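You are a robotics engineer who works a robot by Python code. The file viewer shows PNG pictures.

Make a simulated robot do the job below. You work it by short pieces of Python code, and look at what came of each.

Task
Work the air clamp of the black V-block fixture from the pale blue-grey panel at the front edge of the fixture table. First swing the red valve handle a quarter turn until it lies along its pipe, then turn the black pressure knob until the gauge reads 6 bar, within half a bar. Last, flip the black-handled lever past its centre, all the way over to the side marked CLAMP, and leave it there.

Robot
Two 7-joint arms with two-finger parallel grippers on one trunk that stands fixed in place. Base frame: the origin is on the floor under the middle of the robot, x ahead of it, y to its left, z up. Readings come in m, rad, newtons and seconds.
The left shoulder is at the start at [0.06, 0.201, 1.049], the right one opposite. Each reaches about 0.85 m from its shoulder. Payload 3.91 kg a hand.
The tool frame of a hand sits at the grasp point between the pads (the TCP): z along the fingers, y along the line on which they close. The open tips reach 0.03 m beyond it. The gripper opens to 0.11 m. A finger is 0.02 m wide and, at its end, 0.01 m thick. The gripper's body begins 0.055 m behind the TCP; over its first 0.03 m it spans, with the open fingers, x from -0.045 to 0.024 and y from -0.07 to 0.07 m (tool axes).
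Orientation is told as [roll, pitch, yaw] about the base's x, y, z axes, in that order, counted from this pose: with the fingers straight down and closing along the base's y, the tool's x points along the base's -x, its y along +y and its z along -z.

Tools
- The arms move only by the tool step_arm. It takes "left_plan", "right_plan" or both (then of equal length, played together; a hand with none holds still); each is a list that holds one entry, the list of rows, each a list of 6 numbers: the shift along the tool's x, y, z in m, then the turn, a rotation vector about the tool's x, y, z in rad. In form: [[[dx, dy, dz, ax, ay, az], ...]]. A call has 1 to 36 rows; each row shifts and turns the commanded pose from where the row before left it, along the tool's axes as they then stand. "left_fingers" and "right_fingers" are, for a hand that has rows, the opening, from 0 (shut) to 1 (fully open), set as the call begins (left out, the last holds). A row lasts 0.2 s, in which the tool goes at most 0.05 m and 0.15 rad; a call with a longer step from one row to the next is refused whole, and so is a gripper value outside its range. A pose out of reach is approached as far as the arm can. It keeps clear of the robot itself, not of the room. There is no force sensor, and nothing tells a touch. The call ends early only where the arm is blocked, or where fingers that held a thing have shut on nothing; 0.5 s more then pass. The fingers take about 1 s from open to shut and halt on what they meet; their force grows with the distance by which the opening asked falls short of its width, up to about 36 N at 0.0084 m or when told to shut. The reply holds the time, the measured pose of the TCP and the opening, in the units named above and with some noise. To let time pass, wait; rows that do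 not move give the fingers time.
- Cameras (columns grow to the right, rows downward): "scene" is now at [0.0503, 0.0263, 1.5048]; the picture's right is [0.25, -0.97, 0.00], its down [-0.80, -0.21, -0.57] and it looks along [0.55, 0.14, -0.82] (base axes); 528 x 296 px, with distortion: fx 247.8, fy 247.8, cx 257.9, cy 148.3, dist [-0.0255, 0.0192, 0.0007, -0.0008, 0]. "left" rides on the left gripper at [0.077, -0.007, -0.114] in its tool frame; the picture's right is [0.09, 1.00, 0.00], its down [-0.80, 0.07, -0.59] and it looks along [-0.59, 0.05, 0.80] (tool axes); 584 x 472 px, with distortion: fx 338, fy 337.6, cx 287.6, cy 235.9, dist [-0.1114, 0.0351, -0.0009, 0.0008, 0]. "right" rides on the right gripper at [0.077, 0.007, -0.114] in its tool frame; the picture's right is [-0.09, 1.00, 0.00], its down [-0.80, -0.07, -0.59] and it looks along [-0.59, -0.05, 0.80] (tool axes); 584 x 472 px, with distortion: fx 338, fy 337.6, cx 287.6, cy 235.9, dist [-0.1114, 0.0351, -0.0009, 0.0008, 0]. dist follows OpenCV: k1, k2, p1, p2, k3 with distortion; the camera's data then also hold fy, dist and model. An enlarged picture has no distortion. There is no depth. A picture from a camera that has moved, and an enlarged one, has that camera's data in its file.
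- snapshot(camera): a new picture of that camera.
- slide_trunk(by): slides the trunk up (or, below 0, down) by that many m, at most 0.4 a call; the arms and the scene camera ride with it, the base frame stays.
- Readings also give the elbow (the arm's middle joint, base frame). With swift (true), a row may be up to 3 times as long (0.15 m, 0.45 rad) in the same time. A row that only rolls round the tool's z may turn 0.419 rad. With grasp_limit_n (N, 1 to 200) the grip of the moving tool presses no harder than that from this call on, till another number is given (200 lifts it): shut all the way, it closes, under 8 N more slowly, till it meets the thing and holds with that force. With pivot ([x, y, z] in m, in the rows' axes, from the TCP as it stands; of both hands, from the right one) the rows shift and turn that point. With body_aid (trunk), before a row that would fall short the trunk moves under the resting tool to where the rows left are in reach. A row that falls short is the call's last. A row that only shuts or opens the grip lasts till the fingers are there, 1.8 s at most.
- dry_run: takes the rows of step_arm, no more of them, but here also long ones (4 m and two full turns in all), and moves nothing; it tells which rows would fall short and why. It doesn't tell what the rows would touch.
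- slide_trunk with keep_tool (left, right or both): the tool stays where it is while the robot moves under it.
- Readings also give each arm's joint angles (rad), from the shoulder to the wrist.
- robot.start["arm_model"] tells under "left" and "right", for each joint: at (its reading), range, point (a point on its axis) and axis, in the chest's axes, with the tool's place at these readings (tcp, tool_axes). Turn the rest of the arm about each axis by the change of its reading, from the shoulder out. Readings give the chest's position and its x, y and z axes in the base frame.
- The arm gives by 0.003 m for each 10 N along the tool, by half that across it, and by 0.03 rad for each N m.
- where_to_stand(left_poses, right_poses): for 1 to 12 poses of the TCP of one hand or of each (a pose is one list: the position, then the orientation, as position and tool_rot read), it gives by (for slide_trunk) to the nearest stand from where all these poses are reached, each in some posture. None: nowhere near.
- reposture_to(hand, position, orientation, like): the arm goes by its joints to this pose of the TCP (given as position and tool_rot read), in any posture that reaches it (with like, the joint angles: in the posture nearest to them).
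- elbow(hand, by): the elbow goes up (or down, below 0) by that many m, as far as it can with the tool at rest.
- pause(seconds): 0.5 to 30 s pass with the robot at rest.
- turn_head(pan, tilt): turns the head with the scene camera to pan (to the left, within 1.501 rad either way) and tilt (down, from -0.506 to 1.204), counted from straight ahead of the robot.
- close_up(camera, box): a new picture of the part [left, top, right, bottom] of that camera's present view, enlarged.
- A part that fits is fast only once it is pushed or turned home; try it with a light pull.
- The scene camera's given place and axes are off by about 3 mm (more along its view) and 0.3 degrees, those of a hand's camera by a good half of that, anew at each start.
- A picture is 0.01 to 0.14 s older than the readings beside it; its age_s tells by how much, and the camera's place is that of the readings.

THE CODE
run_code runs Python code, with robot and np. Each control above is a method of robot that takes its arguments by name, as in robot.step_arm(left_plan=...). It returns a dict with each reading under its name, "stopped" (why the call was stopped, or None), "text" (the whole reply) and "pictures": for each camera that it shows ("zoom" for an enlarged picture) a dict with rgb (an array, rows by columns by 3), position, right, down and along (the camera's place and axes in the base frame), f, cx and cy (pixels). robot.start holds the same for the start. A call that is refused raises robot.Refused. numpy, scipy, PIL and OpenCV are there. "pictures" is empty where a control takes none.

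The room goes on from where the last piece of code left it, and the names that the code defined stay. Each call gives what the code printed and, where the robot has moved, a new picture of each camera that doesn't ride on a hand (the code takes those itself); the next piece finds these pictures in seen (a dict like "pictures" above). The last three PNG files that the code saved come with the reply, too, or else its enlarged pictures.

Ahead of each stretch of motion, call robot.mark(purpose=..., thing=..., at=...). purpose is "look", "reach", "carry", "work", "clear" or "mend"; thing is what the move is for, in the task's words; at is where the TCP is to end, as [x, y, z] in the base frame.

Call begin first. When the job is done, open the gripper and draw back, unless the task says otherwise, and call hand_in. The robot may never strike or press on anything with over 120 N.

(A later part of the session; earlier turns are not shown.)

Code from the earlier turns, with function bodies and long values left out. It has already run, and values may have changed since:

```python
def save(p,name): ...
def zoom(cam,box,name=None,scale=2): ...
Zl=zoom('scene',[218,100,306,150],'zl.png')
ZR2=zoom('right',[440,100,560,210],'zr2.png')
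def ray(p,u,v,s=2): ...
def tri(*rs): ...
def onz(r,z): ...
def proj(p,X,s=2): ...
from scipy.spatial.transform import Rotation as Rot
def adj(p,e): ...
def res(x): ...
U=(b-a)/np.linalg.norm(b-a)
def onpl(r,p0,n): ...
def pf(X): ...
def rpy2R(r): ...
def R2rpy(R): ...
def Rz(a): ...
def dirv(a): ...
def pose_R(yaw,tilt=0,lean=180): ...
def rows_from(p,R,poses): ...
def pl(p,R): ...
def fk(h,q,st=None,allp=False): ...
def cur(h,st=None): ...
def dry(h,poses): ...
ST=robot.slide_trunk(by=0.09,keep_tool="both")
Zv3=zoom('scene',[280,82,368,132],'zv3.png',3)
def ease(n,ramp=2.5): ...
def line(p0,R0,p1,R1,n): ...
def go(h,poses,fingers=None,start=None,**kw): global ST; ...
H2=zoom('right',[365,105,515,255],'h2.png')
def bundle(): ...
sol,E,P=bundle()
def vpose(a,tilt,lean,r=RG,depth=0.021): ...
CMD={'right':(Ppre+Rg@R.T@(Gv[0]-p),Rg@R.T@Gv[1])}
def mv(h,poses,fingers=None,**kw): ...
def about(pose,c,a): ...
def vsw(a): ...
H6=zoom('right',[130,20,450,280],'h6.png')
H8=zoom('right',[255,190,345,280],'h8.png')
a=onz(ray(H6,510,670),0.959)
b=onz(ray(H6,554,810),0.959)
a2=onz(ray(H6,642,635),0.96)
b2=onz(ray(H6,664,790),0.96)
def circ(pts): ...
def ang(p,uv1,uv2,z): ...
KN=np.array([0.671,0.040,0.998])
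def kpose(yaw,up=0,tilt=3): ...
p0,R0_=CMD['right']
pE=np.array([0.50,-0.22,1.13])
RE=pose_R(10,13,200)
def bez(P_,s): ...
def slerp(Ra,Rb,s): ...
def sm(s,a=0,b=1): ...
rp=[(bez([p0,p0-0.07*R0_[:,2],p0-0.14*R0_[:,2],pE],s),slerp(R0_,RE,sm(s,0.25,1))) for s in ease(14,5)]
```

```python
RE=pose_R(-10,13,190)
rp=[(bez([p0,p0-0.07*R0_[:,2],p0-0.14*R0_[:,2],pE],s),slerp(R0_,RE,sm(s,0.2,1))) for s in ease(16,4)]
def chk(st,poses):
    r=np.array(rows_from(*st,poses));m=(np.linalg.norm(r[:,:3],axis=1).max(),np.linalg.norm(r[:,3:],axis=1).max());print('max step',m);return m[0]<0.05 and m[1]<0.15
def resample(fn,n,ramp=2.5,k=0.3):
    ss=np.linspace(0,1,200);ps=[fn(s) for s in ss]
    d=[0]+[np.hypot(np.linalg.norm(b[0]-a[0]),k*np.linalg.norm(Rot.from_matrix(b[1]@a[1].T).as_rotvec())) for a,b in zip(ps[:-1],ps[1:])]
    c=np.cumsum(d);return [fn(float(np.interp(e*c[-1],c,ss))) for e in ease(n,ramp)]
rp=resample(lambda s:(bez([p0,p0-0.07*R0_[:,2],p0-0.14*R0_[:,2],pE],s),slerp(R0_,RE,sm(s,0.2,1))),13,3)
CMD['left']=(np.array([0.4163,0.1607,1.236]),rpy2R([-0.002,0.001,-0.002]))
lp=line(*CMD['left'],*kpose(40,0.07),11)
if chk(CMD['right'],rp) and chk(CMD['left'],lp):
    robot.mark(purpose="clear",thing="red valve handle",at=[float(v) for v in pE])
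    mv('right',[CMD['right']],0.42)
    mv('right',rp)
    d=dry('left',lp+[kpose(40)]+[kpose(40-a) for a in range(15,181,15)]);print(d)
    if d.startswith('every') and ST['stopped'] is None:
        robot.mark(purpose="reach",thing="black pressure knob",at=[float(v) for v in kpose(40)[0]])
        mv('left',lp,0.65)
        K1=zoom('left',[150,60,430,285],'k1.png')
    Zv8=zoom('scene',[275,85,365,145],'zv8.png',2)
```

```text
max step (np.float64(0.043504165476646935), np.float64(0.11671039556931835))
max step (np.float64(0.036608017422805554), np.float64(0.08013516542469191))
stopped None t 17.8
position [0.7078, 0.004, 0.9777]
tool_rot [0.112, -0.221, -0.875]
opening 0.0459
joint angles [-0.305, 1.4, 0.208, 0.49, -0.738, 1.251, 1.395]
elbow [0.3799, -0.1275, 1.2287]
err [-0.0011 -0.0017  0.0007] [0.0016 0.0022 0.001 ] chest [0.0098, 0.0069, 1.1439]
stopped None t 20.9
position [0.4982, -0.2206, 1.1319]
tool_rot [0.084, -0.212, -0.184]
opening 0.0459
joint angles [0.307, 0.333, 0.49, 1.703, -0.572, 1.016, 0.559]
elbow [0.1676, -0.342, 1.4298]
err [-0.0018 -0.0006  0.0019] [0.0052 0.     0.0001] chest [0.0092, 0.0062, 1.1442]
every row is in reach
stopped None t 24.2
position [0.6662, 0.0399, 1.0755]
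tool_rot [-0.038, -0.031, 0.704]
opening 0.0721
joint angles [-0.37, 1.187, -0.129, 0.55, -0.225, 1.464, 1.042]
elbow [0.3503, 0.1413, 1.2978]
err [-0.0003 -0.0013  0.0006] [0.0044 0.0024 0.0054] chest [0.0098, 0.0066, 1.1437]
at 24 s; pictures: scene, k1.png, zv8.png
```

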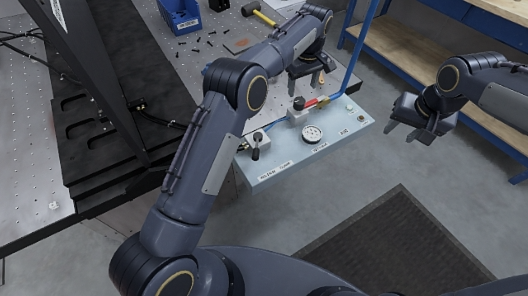

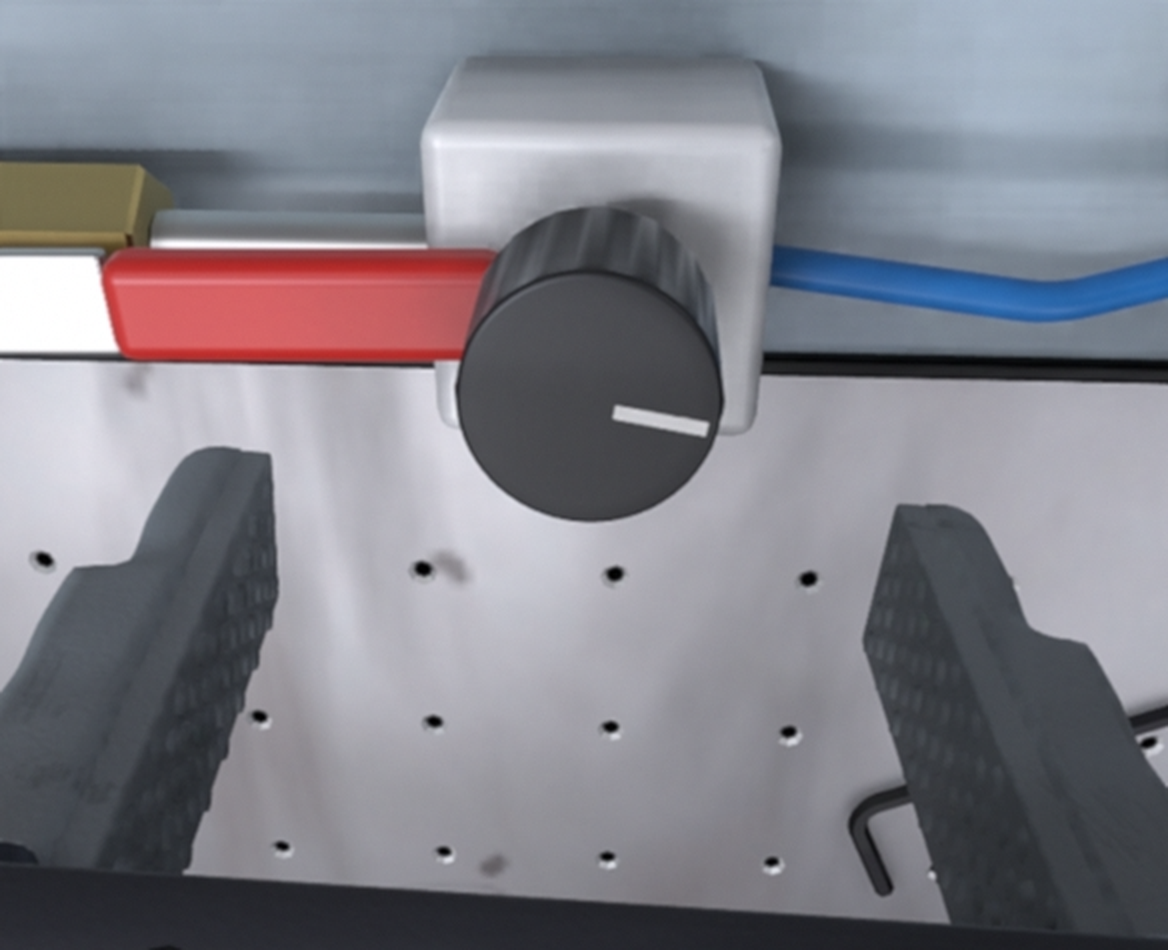

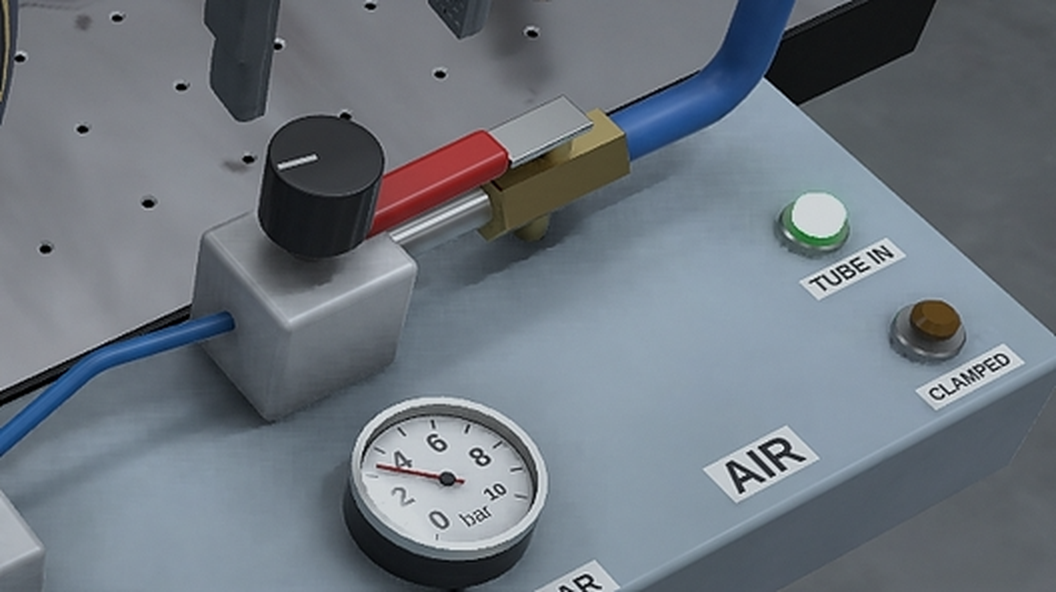

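```python
p,R=cur('left')
for z in(0.996,0.998):
    print(circ([onz(ray(K1,*uv),z) for uv in[(457,392),(590,521),(722,398),(588,271),(495,484),(685,484),(497,306),(682,307)]]))
for uv in[(270,454),(898,505),(277,590),(864,640)]:
    X=onpl(ray(K1,*uv),p+0.03*R[:,2],R[:,2]);print('tip',R.T@(X-p))
print(tri(ray(K1,614,412),ray(H6,505,422),ray(H2,727,835),ray(adj(Zv3,E['t']),347,330,3)))
print('handle',ang(K1,(460,359),(130,358),0.96),'pipe',ang(K1,(424,215),(160,210),0.926),'hex',ang(K1,(140,165),(0,163),0.93))
```

```text
(array([0.6721, 0.0429]), np.float64(0.019927940216696385), array([-0.    , -0.0001,  0.    , -0.    ,  0.0001, -0.    , -0.0001,
        0.0001]))
(array([0.6715, 0.0423]), np.float64(0.019719379879535575), array([-0.    , -0.0001,  0.    , -0.    ,  0.0001, -0.    , -0.0001,
        0.0001]))
tip [ 0.0071 -0.0367  0.03  ]
tip [0.0071 0.0364 0.03  ]
tip [-0.0109 -0.0367  0.03  ]
tip [-0.0116  0.0365  0.03  ]
(array([0.6675, 0.0437, 0.9998]), array([0.002 , 0.0008, 0.0014, 0.0003]))
handle 136.0998545296533 pipe 134.9746262539044 hex 135.17417714120518
at 24 s; pictures: none, as the robot has not moved
```

```python
def gauge(name='g.png'):
    z=zoom('scene',[290,120,334,145],name,2)
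    im=z['rgb'].astype(float);m=(im[...,0]>1.6*im[...,1])&(im[...,0]>1.6*im[...,2])&(im[...,0]>70)
    v,u=np.nonzero(m)
    X=np.array([onz(ray(z,a,b,1),0.919)[:2] for a,b in zip(u,v)])
    X=X[np.linalg.norm(X-[0.606,-0.025],axis=1)<0.03]
    c=X.mean(0);d=np.linalg.svd(X-c,full_matrices=False)[2][0]
    if d@(c-[0.607,-0.026])<0:d=-d
    a=np.degrees(np.arctan2(d[1],d[0]));return ((180.1-a)%360)/27
print('gauge',gauge())
KN=np.array([0.6705,0.0418,0.998])
robot.mark(purpose="reach",thing="black pressure knob",at=[float(v) for v in kpose(40)[0]])
mv('left',line(*CMD['left'],*kpose(40),5))
K2=zoom('left',[150,60,430,285],'k2.png')
Zv8=zoom('scene',[275,85,365,145],'zv8.png',2)
```

```text
gauge 3.29860555943958
stopped None t 25.5
position [0.6685, 0.0418, 1.0051]
tool_rot [-0.038, -0.031, 0.704]
opening 0.0721
joint angles [-0.337, 1.239, -0.136, 0.656, -0.227, 1.3, 1.049]
elbow [0.362, 0.1414, 1.2805]
err [-0.001  -0.0003  0.0001] [0.0044 0.0024 0.0054] chest [0.0099, 0.0066, 1.1437]
at 26 s; pictures: scene, g.png, k2.png, zv8.png
```

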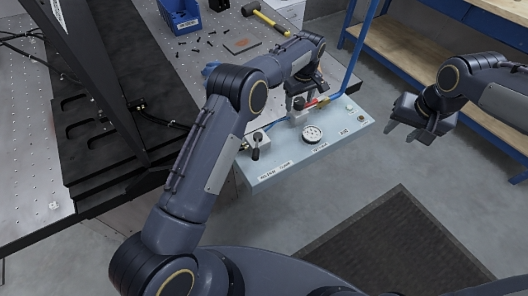

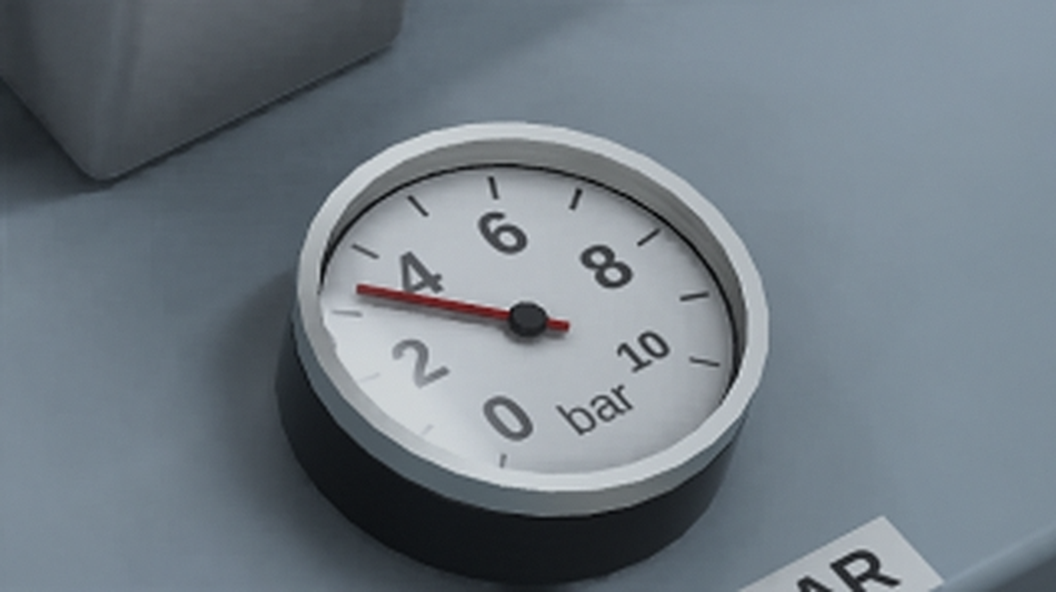

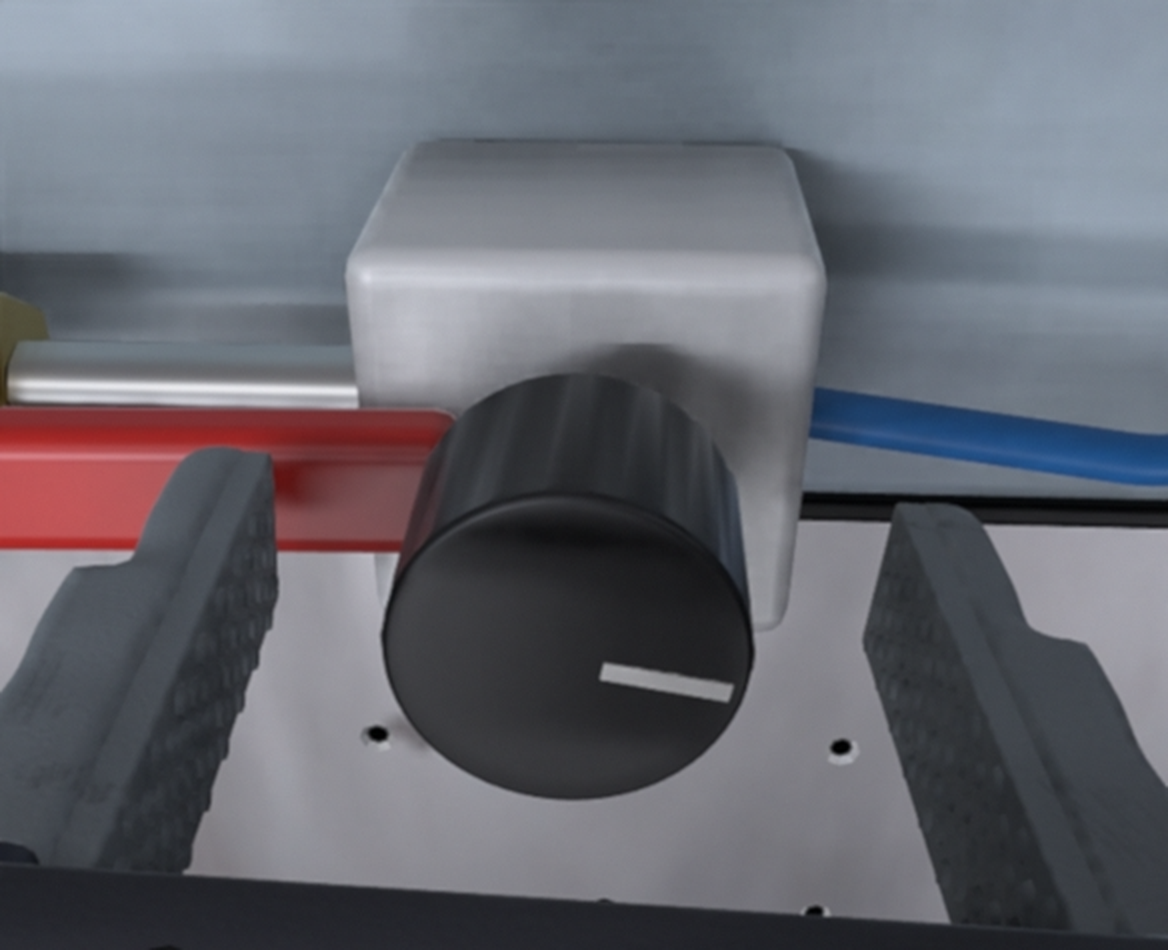

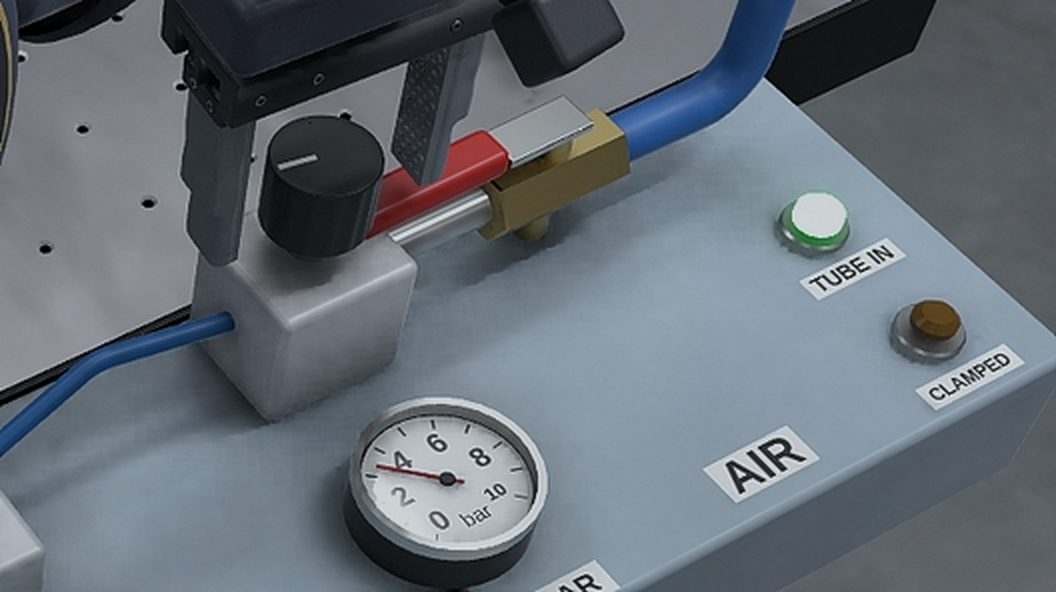

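```python
c,r_,_=circ([onz(ray(K2,*uv),0.998) for uv in[(384,640),(570,799),(753,650),(568,493),(440,750),(700,752)]]);print(c,r_)
robot.mark(purpose="work",thing="black pressure knob",at=[float(v) for v in kpose(40)[0]])
mv('left',[CMD['left']],0.0,grasp_limit_n=20)
mv('left',[kpose(40-30*s) for s in ease(5,2)])
print('gauge',gauge())
K3=zoom('left',[150,60,430,285],'k3.png')
```

```text
[0.6711 0.0417] 0.019494242663529757
stopped None t 27.7
position [0.6687, 0.0407, 1.0059]
tool_rot [-0.038, -0.028, 0.706]
opening 0.0405
joint angles [-0.337, 1.239, -0.136, 0.654, -0.225, 1.302, 1.051]
elbow [0.362, 0.1414, 1.2805]
err [-0.0008 -0.0014  0.0009] [0.0024 0.0047 0.0074] chest [0.0103, 0.0063, 1.1437]
stopped None t 29.1
position [0.6686, 0.0407, 1.0061]
tool_rot [-0.018, -0.044, 0.179]
opening 0.04
joint angles [-0.318, 1.241, -0.066, 0.649, -0.295, 1.309, 0.546]
elbow [0.363, 0.1468, 1.2764]
err [-0.0009 -0.0014  0.0011] [0.0035 0.0041 0.0041] chest [0.0097, 0.0065, 1.1437]
gauge 4.191422824798248
at 30 s; pictures: scene, g.png, k3.png
```

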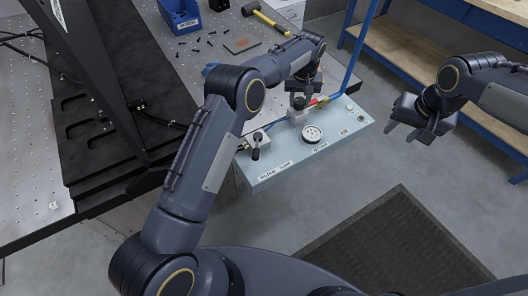

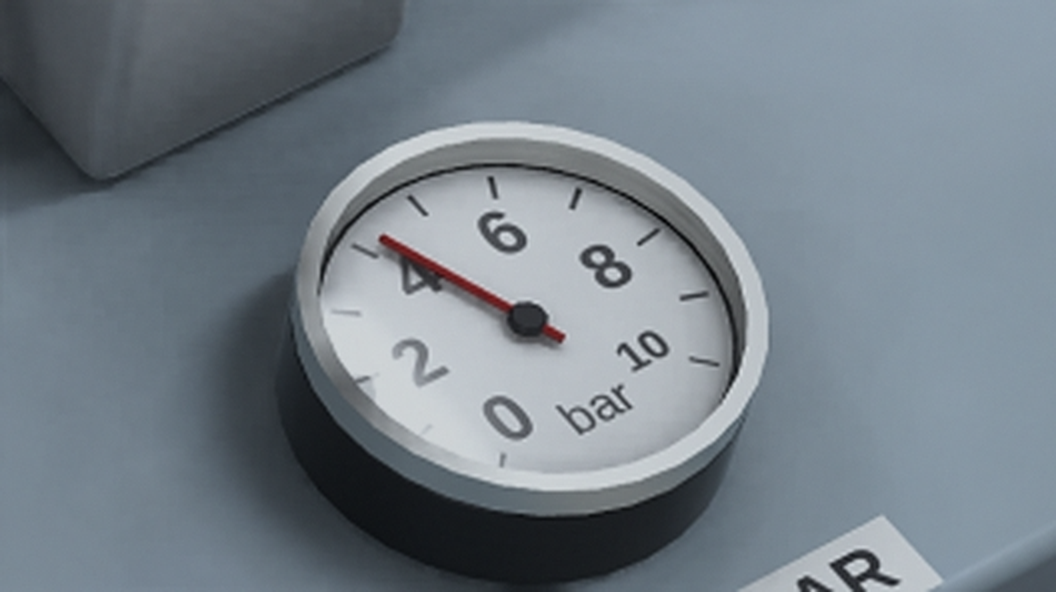

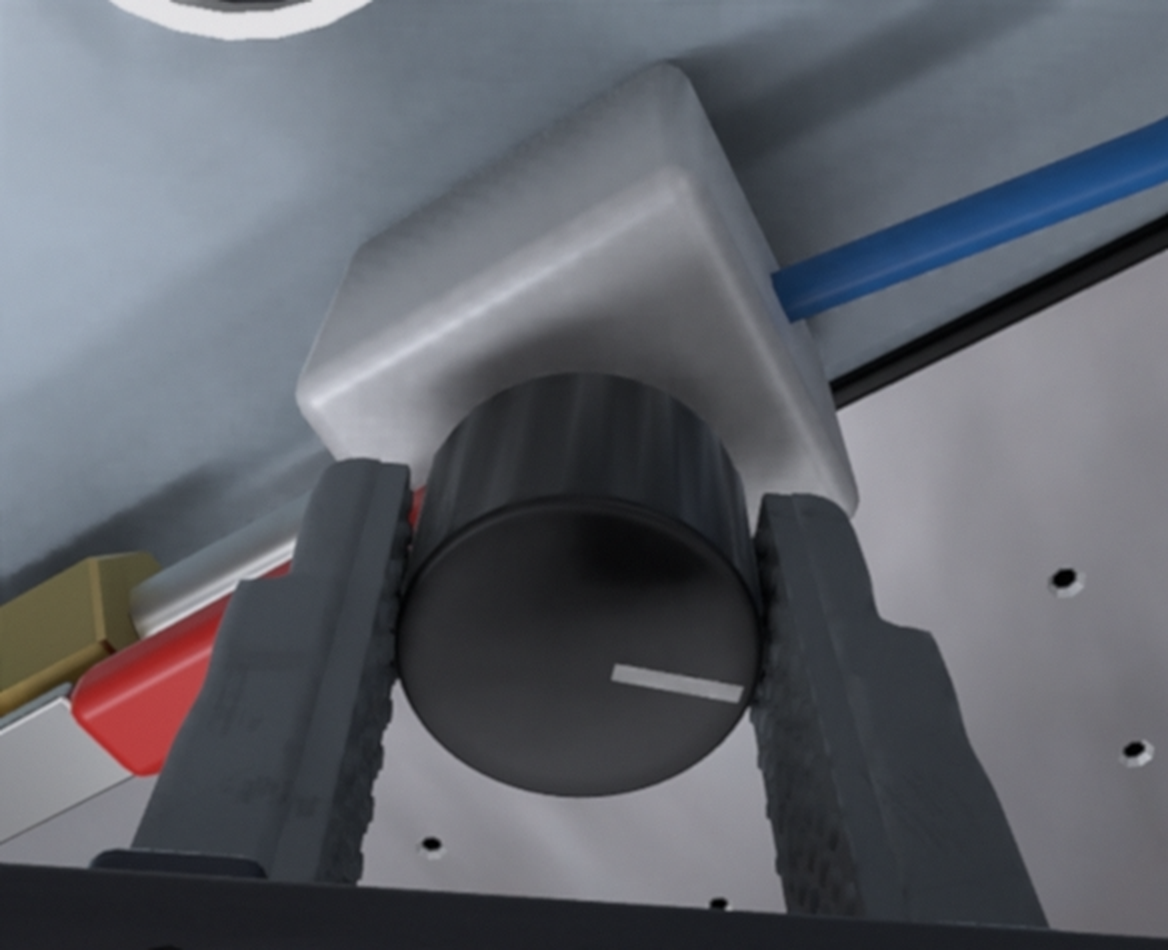

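```python
g=gauge();da=(6-g)*30/(g-3.3);print(g,da)
path=[kpose(10-da*s) for s in ease(9,2)]
if chk(CMD['left'],path):
    mv('left',path)
print('gauge',gauge())
K3=zoom('left',[150,60,430,285],'k3.png')
```

```text
4.258986257722951 54.46419262808742
max step (np.float64(0.0), np.float64(0.13202492858340978))
stopped None t 31.7
position [0.6689, 0.0411, 1.006]
tool_rot [0.004, -0.044, -0.77]
opening 0.0398
joint angles [-0.271, 1.243, 0.065, 0.641, -0.4, 1.332, -0.377]
elbow [0.3697, 0.1572, 1.269]
err [-0.0006 -0.001   0.001 ] [-0.0145  0.0163  0.0057] chest [0.0103, 0.0063, 1.1437]
gauge 5.9803551782340785
at 33 s; pictures: scene, g.png, k3.png
```

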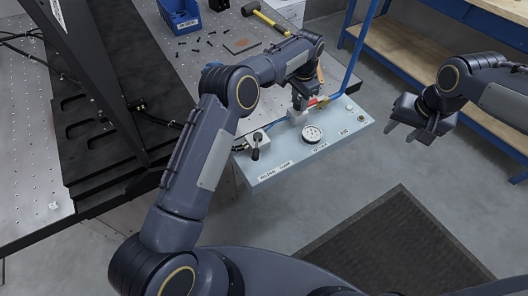

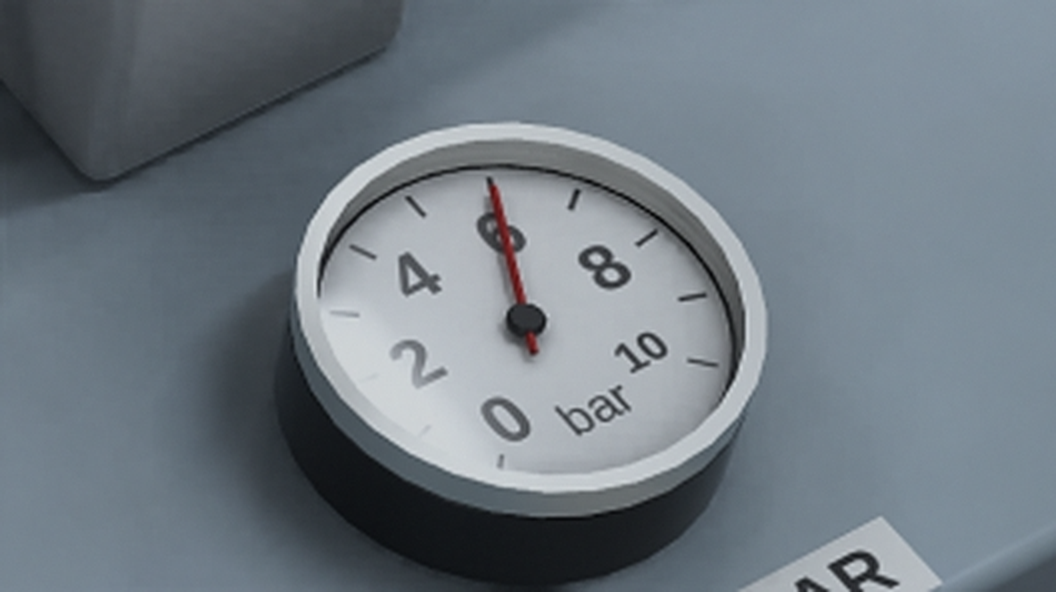

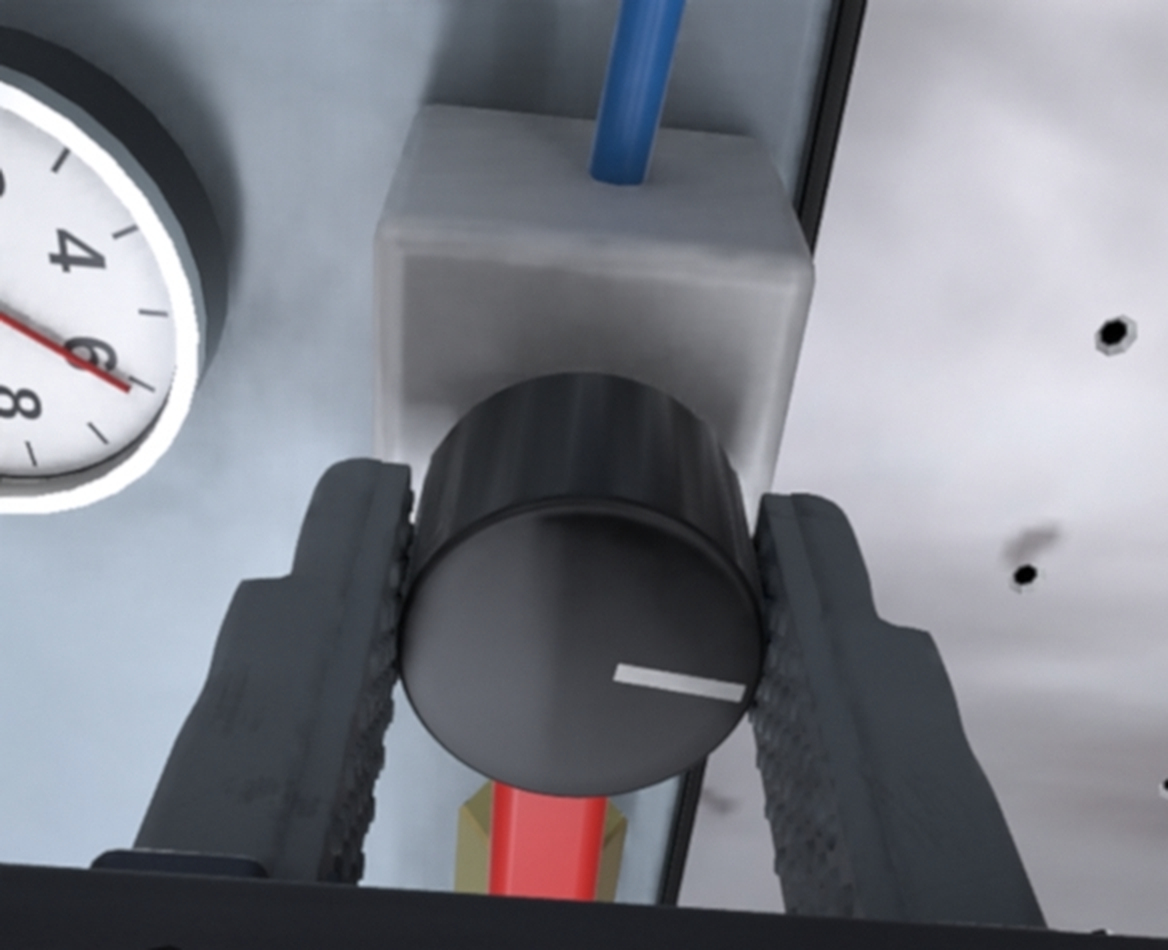

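```python
print('gauge',gauge(None))
S=seen['scene']
f0=onz(ray(S,150,168,1),0.92);print(f0,[onpl(ray(S,*uv,1),f0,U) for uv in[(100,95),(60,40),(35,0)]])
HB=np.array([0.5230,0.1480,0.971])
def lpose(a,up=0,r=0.083):
    return HB+r*dirv(a)+[0,0,0.015+up],pose_R(a-180)
p0,R0_=CMD['left'];pE,RE=lpose(190.2,0.075)
fn=lambda s:(bez([p0,p0-0.05*R0_[:,2],p0-0.10*R0_[:,2],pE+[0.03,-0.01,0.03],pE],s),slerp(R0_,RE,sm(s,0.2,1)))
lp=resample(fn,13,3)
for p_,R_ in lp:print(p_,np.degrees(R2rpy(R_)))
chk(CMD['left'],lp)
print(dry('left',lp+[lpose(190.2)]+[lpose(a) for a in range(195,266,5)]))
```

```text
gauge 6.103636389494828
[0.3446 0.4468 0.92  ] [array([0.3595, 0.4618, 1.2104]), array([0.3529, 0.4552, 1.3461]), array([0.3696, 0.472 , 1.402 ])]
[0.669  0.0422 1.0148] [  1.4767  -2.6117 -44.4979]
[0.6645 0.0439 1.038 ] [  1.4767  -2.6117 -44.4979]
[0.6467 0.0511 1.062 ] [  1.3161  -2.4998 -41.0604]
[0.6264 0.0593 1.0732] [  1.0323  -2.2632 -34.5696]
[0.6056 0.0678 1.0794] [  0.7709  -1.9886 -27.9114]
[0.5838 0.0766 1.0829] [  0.5448  -1.688  -21.306 ]
[0.561  0.0859 1.0845] [  0.3577  -1.3693 -14.8187]
[0.5372 0.0956 1.0843] [ 0.2112 -1.04   -8.4927]
[0.5121 0.1057 1.0824] [ 0.1048 -0.7082 -2.3782]
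[0.4856 0.1163 1.0782] [ 0.0371 -0.3841  3.429 ]
[0.4619 0.1256 1.0719] [ 0.0078 -0.1348  7.8325]
[0.4465 0.1315 1.065 ] [ 0.0007 -0.0165  9.9108]
[0.4413 0.1333 1.061 ] [ 0.   0.  10.2]
max step (np.float64(0.03073632834479847), np.float64(0.11622546658384952))
every row is in reach
at 33 s; pictures: scene, 181_zoom.png
```

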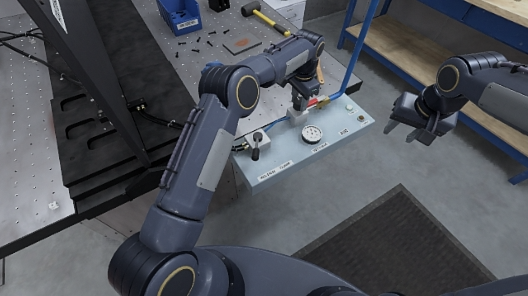

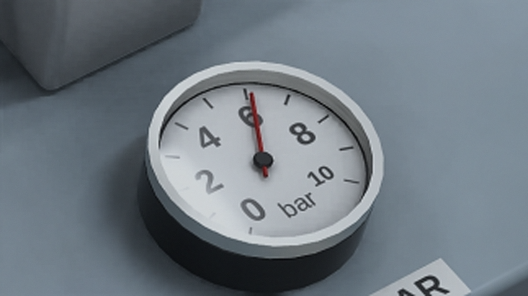

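```python
robot.mark(purpose="clear",thing="black pressure knob",at=[float(v) for v in lp[2][0]])
mv('left',[CMD['left']],0.56)
print('gauge',gauge(None))
robot.mark(purpose="reach",thing="black-handled lever",at=[float(v) for v in lpose(190.2)[0]])
mv('left',lp)
print('gauge',gauge())
K4=zoom('left',[150,60,430,285],'k4.png')
```

```text
stopped None t 34.0
position [0.6686, 0.0411, 1.0059]
tool_rot [0.023, -0.046, -0.775]
opening 0.0616
joint angles [-0.278, 1.236, 0.056, 0.658, -0.408, 1.316, -0.37]
elbow [0.3651, 0.1519, 1.2743]
err [-0.0009 -0.001   0.0009] [-0.0023  0.0016  0.0015] chest [0.0099, 0.0066, 1.1437]
gauge 6.173411469656645
stopped None t 37.5
position [0.4396, 0.1318, 1.0599]
tool_rot [-0.001, -0.006, 0.177]
opening 0.0616
joint angles [-0.419, 0.478, -0.147, 1.826, -0.34, 0.96, 0.674]
elbow [0.2015, 0.2473, 1.4396]
err [-0.0017 -0.0015 -0.0011] [ 0.0001 -0.0061 -0.001 ] chest [0.0084, 0.0061, 1.1434]
gauge 6.182916475739619
at 38 s; pictures: scene, g.png, k4.png
```

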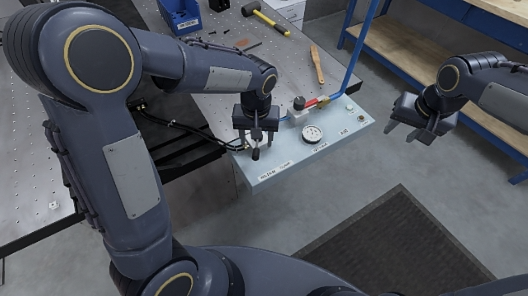

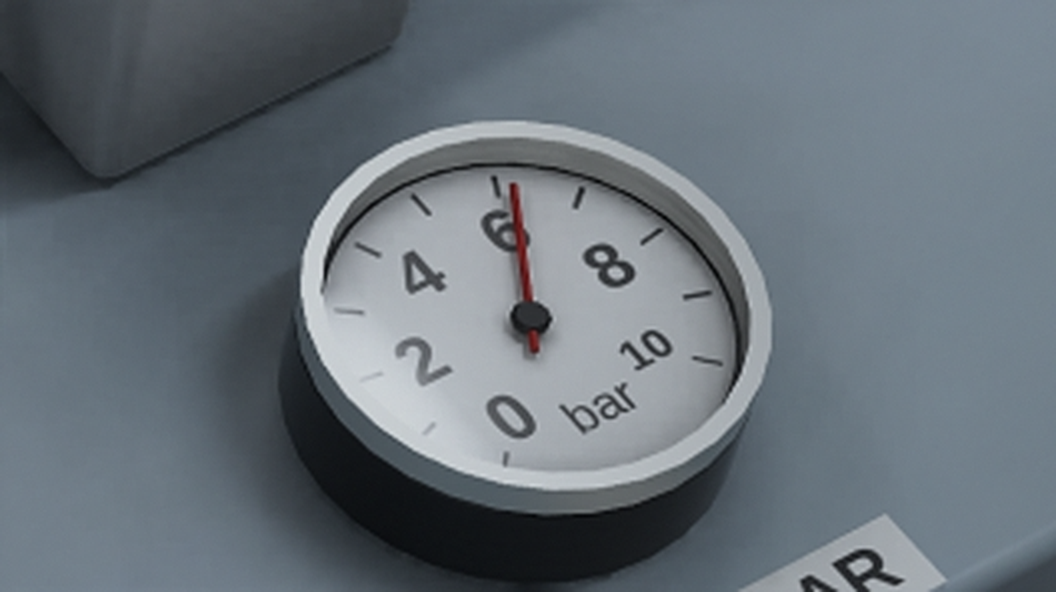

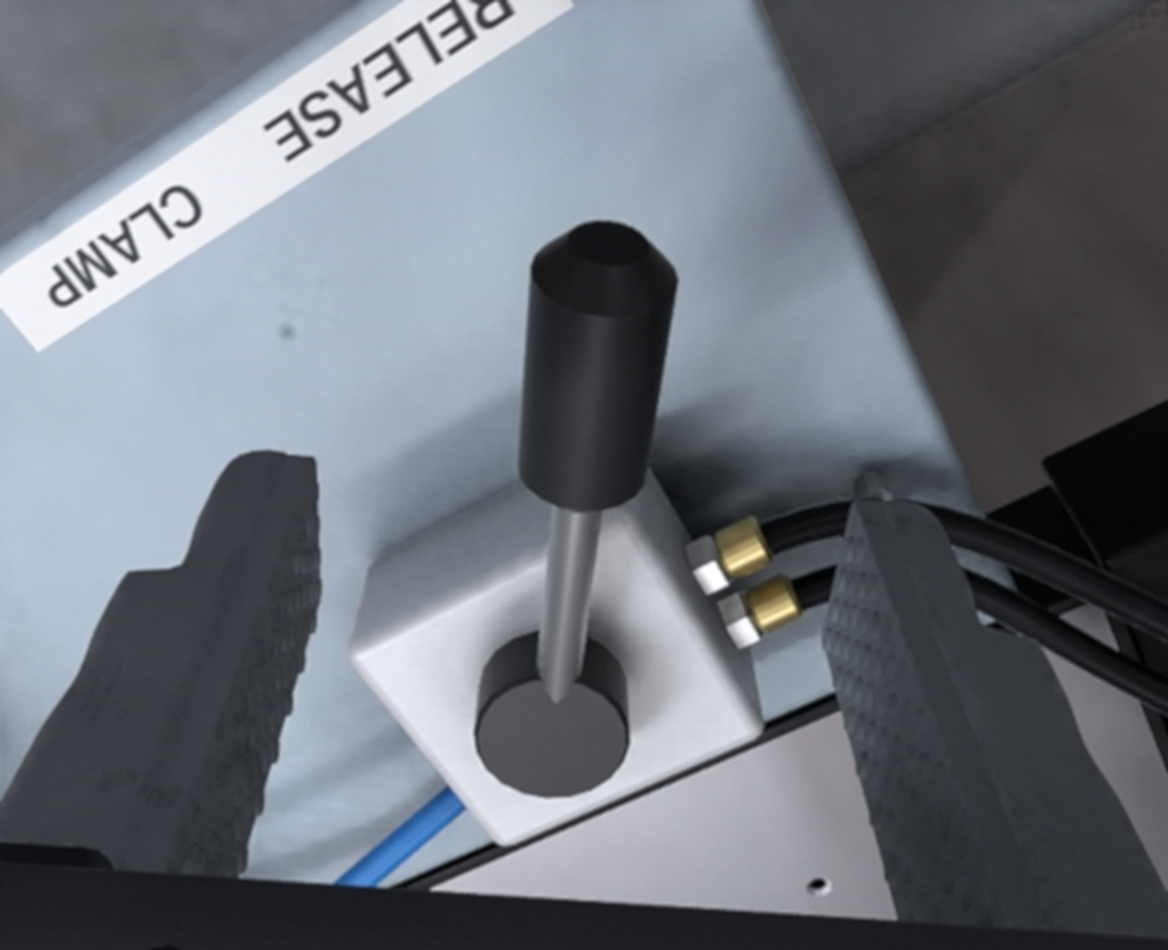

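```python
h=onz(ray(K4,552,739),0.957);t=onz(ray(K4,607,242),0.977);print(h,t,np.degrees(np.arctan2(*(t-h)[[1,0]]))%360)
print(tri(ray(K4,552,739),ray(adj(ZR2,E['r']),535,704),ray(adj(Zl,E['s']),479,192)),tri(ray(K4,607,242),ray(adj(ZR2,E['r']),669,177),ray(adj(Zl,E['s']),444,484)))
if np.linalg.norm((h-HB)[:2])<0.004:
    HB=np.r_[h[:2]+0.002*dirv(190)[:2]+[0.001,0.001],0.971];print(HB)
    robot.mark(purpose="reach",thing="black-handled lever",at=[float(v) for v in lpose(190.2)[0]])
    mv('left',line(*CMD['left'],*lpose(190.2),5),0.42)
    K5=zoom('left',[150,60,430,285],'k5.png')
    Zl2=zoom('scene',[215,115,305,175],'zl2.png',2)
```

```text
[0.5243 0.1487 0.957 ] [0.4213 0.1302 0.977 ] 190.17955060326656
(array([0.5236, 0.1482, 0.9563]), array([0.0011, 0.0008, 0.0004])) (array([0.4209, 0.1299, 0.9753]), array([0.0009, 0.0008, 0.0007]))
[0.5233 0.1493 0.971 ]
stopped None t 38.8
position [0.4412, 0.1334, 0.9855]
tool_rot [-0.002, 0.001, 0.179]
opening 0.0466
joint angles [-0.367, 0.63, -0.176, 1.885, -0.363, 0.74, 0.679]
elbow [0.2456, 0.2308, 1.4216]
err [-0.0004 -0.0012 -0.0005] [-0.0021  0.0006  0.001 ] chest [0.0085, 0.006, 1.1434]
at 39 s; pictures: scene, k5.png, zl2.png
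```

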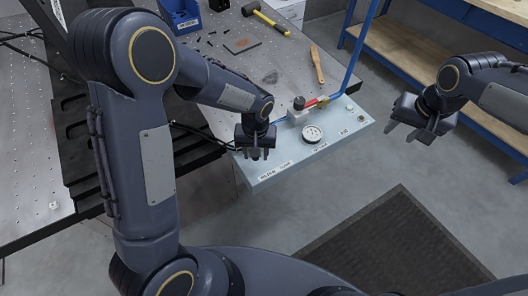

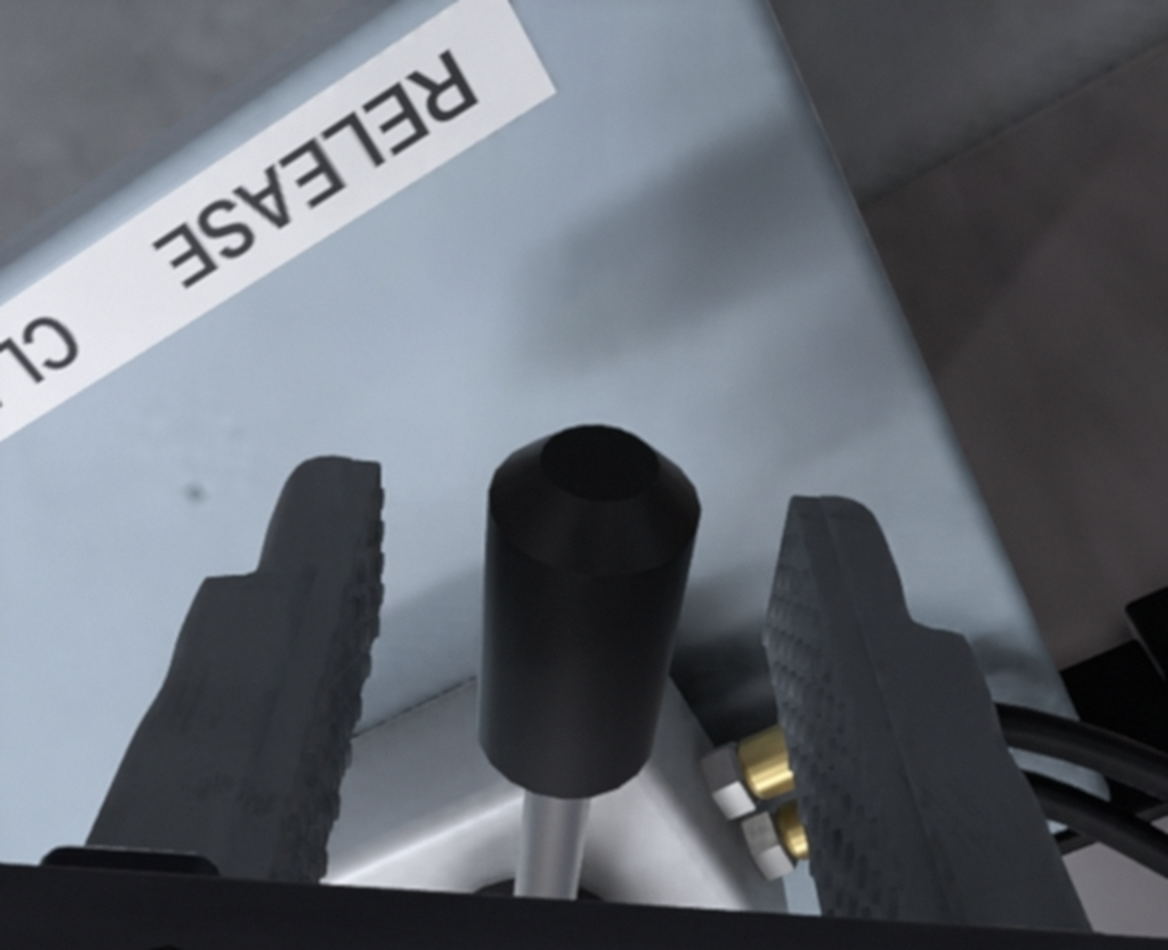

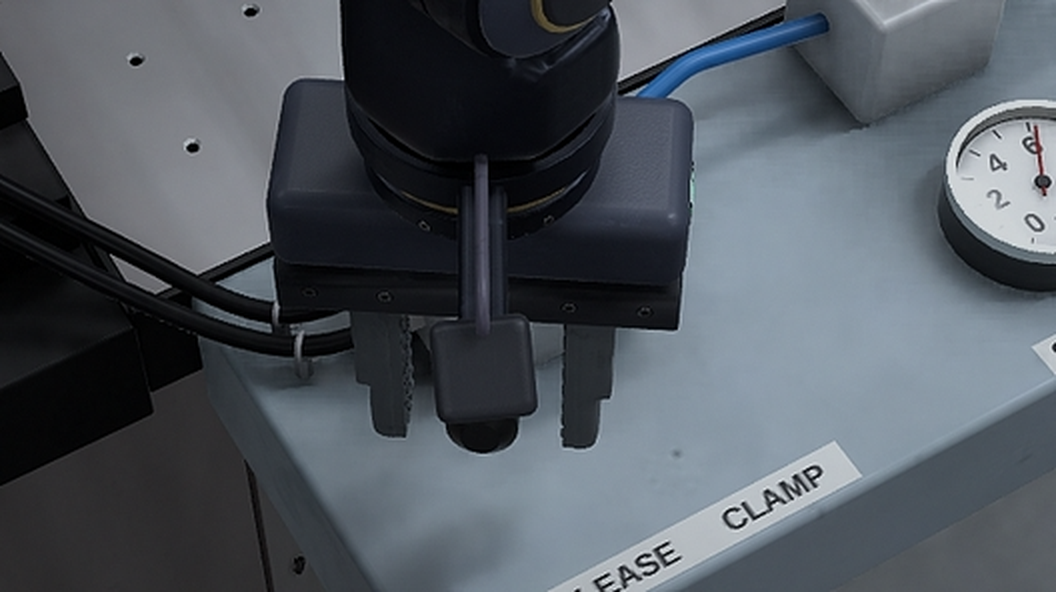

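```python
path=[lpose(190.2+(259.5-190.2)*s) for s in ease(12,3)]
if chk(CMD['left'],path):
    robot.mark(purpose="work",thing="black-handled lever",at=[float(v) for v in path[-1][0]])
    mv('left',[CMD['left']],0.0,grasp_limit_n=14)
    mv('left',path)
K6=zoom('left',[150,60,430,285],'k6.png')
Zp=zoom('scene',[220,80,385,195],'zp.png',3)
```

```text
max step (np.float64(0.010904055588036789), np.float64(0.1314688230034862))
stopped None t 40.9
position [0.4425, 0.1328, 0.9862]
tool_rot [0.0, 0.0, 0.177]
opening 0.0221
joint angles [-0.372, 0.63, -0.178, 1.885, -0.367, 0.742, 0.681]
elbow [0.246, 0.2262, 1.4206]
err [ 0.0009 -0.0018  0.0002] [ 0.     0.    -0.001] chest [0.0082, 0.006, 1.1434]
stopped None t 43.5
position [0.5077, 0.0665, 0.986]
tool_rot [0.003, 0.0, 1.39]
opening 0.0221
joint angles [-0.618, 0.878, -0.435, 1.555, -0.012, 0.862, 1.709]
elbow [0.2721, 0.1342, 1.3929]
err [-0.0005 -0.0012  0.    ] [0.0005 0.003  0.0025] chest [0.0091, 0.0055, 1.1435]
at 43 s; pictures: scene, k6.png, zp.png
```

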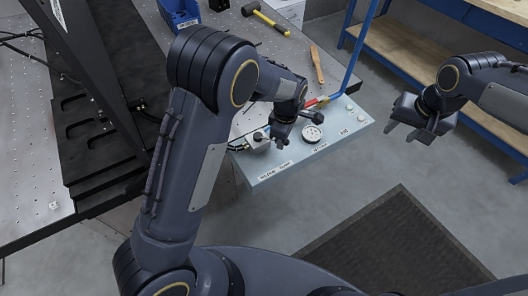

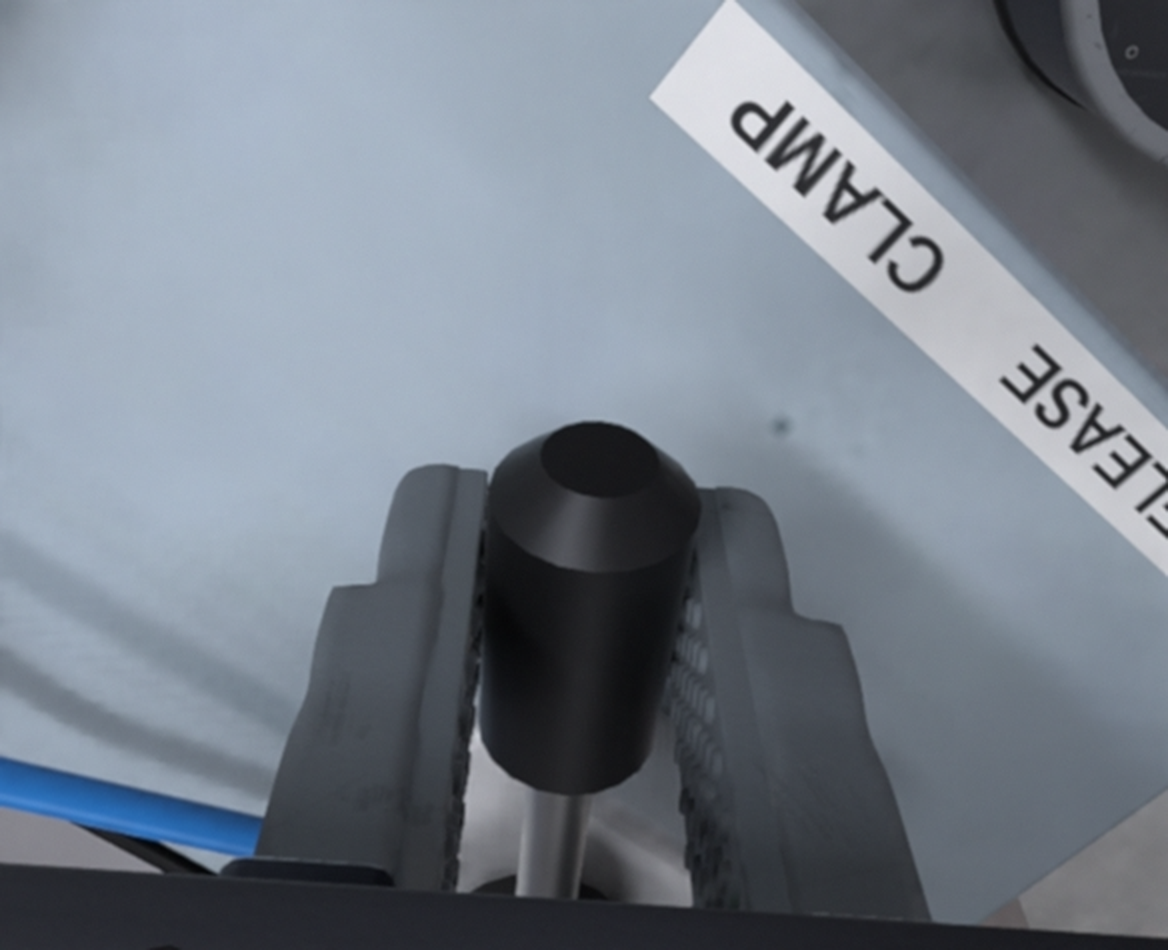

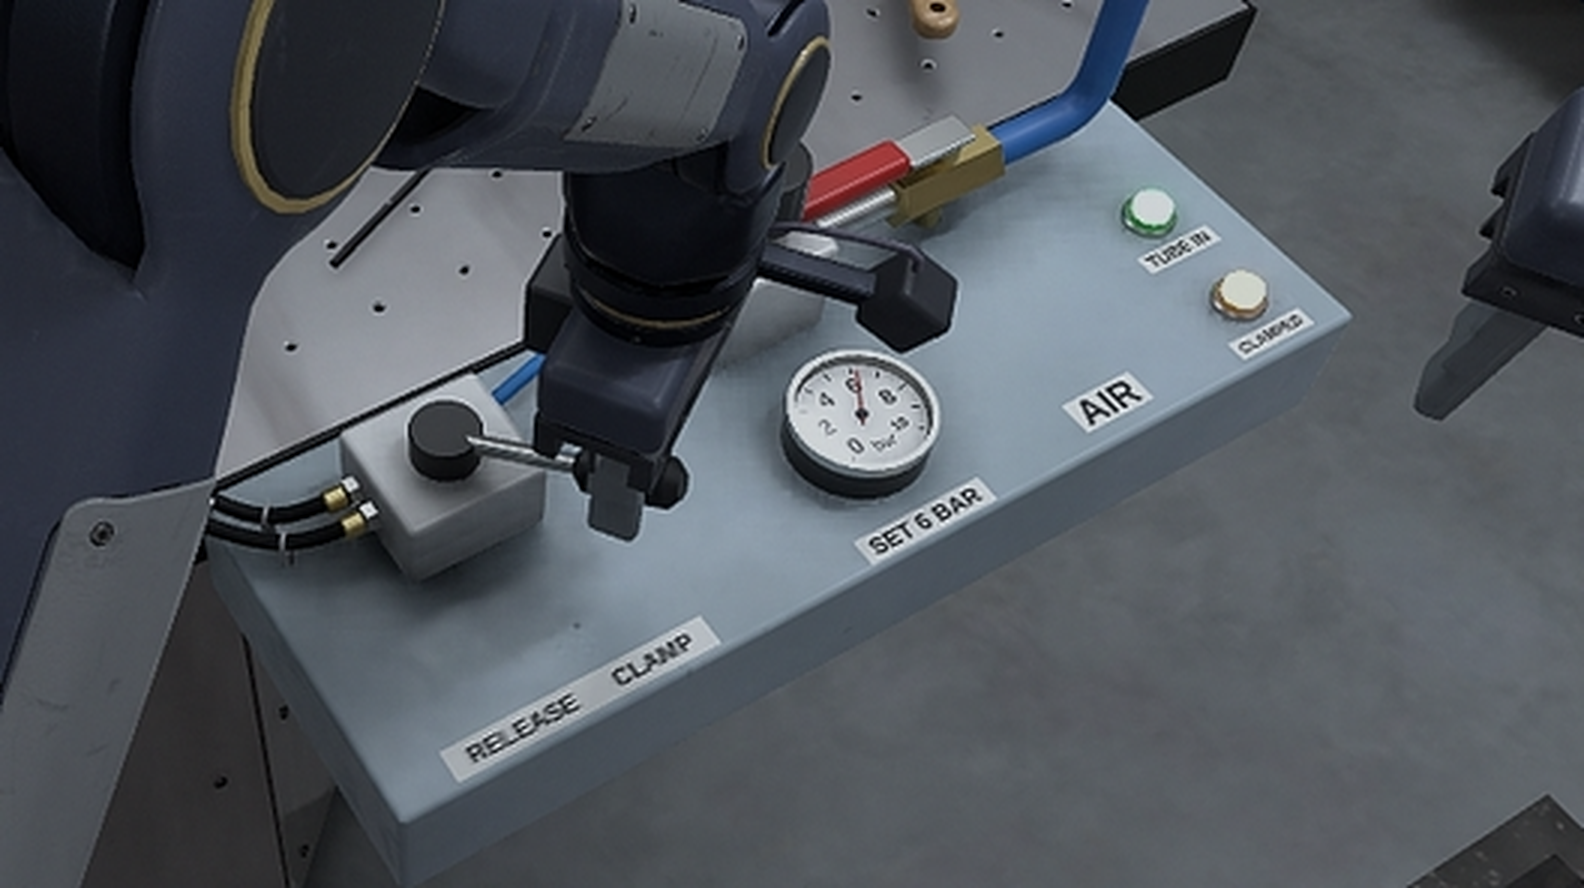

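```python
robot.mark(purpose="work",thing="black-handled lever",at=[float(v) for v in lpose(261.7)[0]])
mv('left',[lpose(260.7),lpose(261.7)])
K7=zoom('left',[150,60,430,285],'k7.png')
```

```text
stopped None t 44.2
position [0.5085, 0.0657, 0.9858]
tool_rot [0.002, 0.002, 1.417]
opening 0.022
joint angles [-0.62, 0.885, -0.44, 1.546, -0.003, 0.867, 1.73]
elbow [0.2749, 0.1326, 1.3924]
err [-0.0028 -0.0015 -0.0002] [-0.0017  0.0023 -0.0089] chest [0.0087, 0.0064, 1.1434]
at 44 s; pictures: scene, k7.png
```

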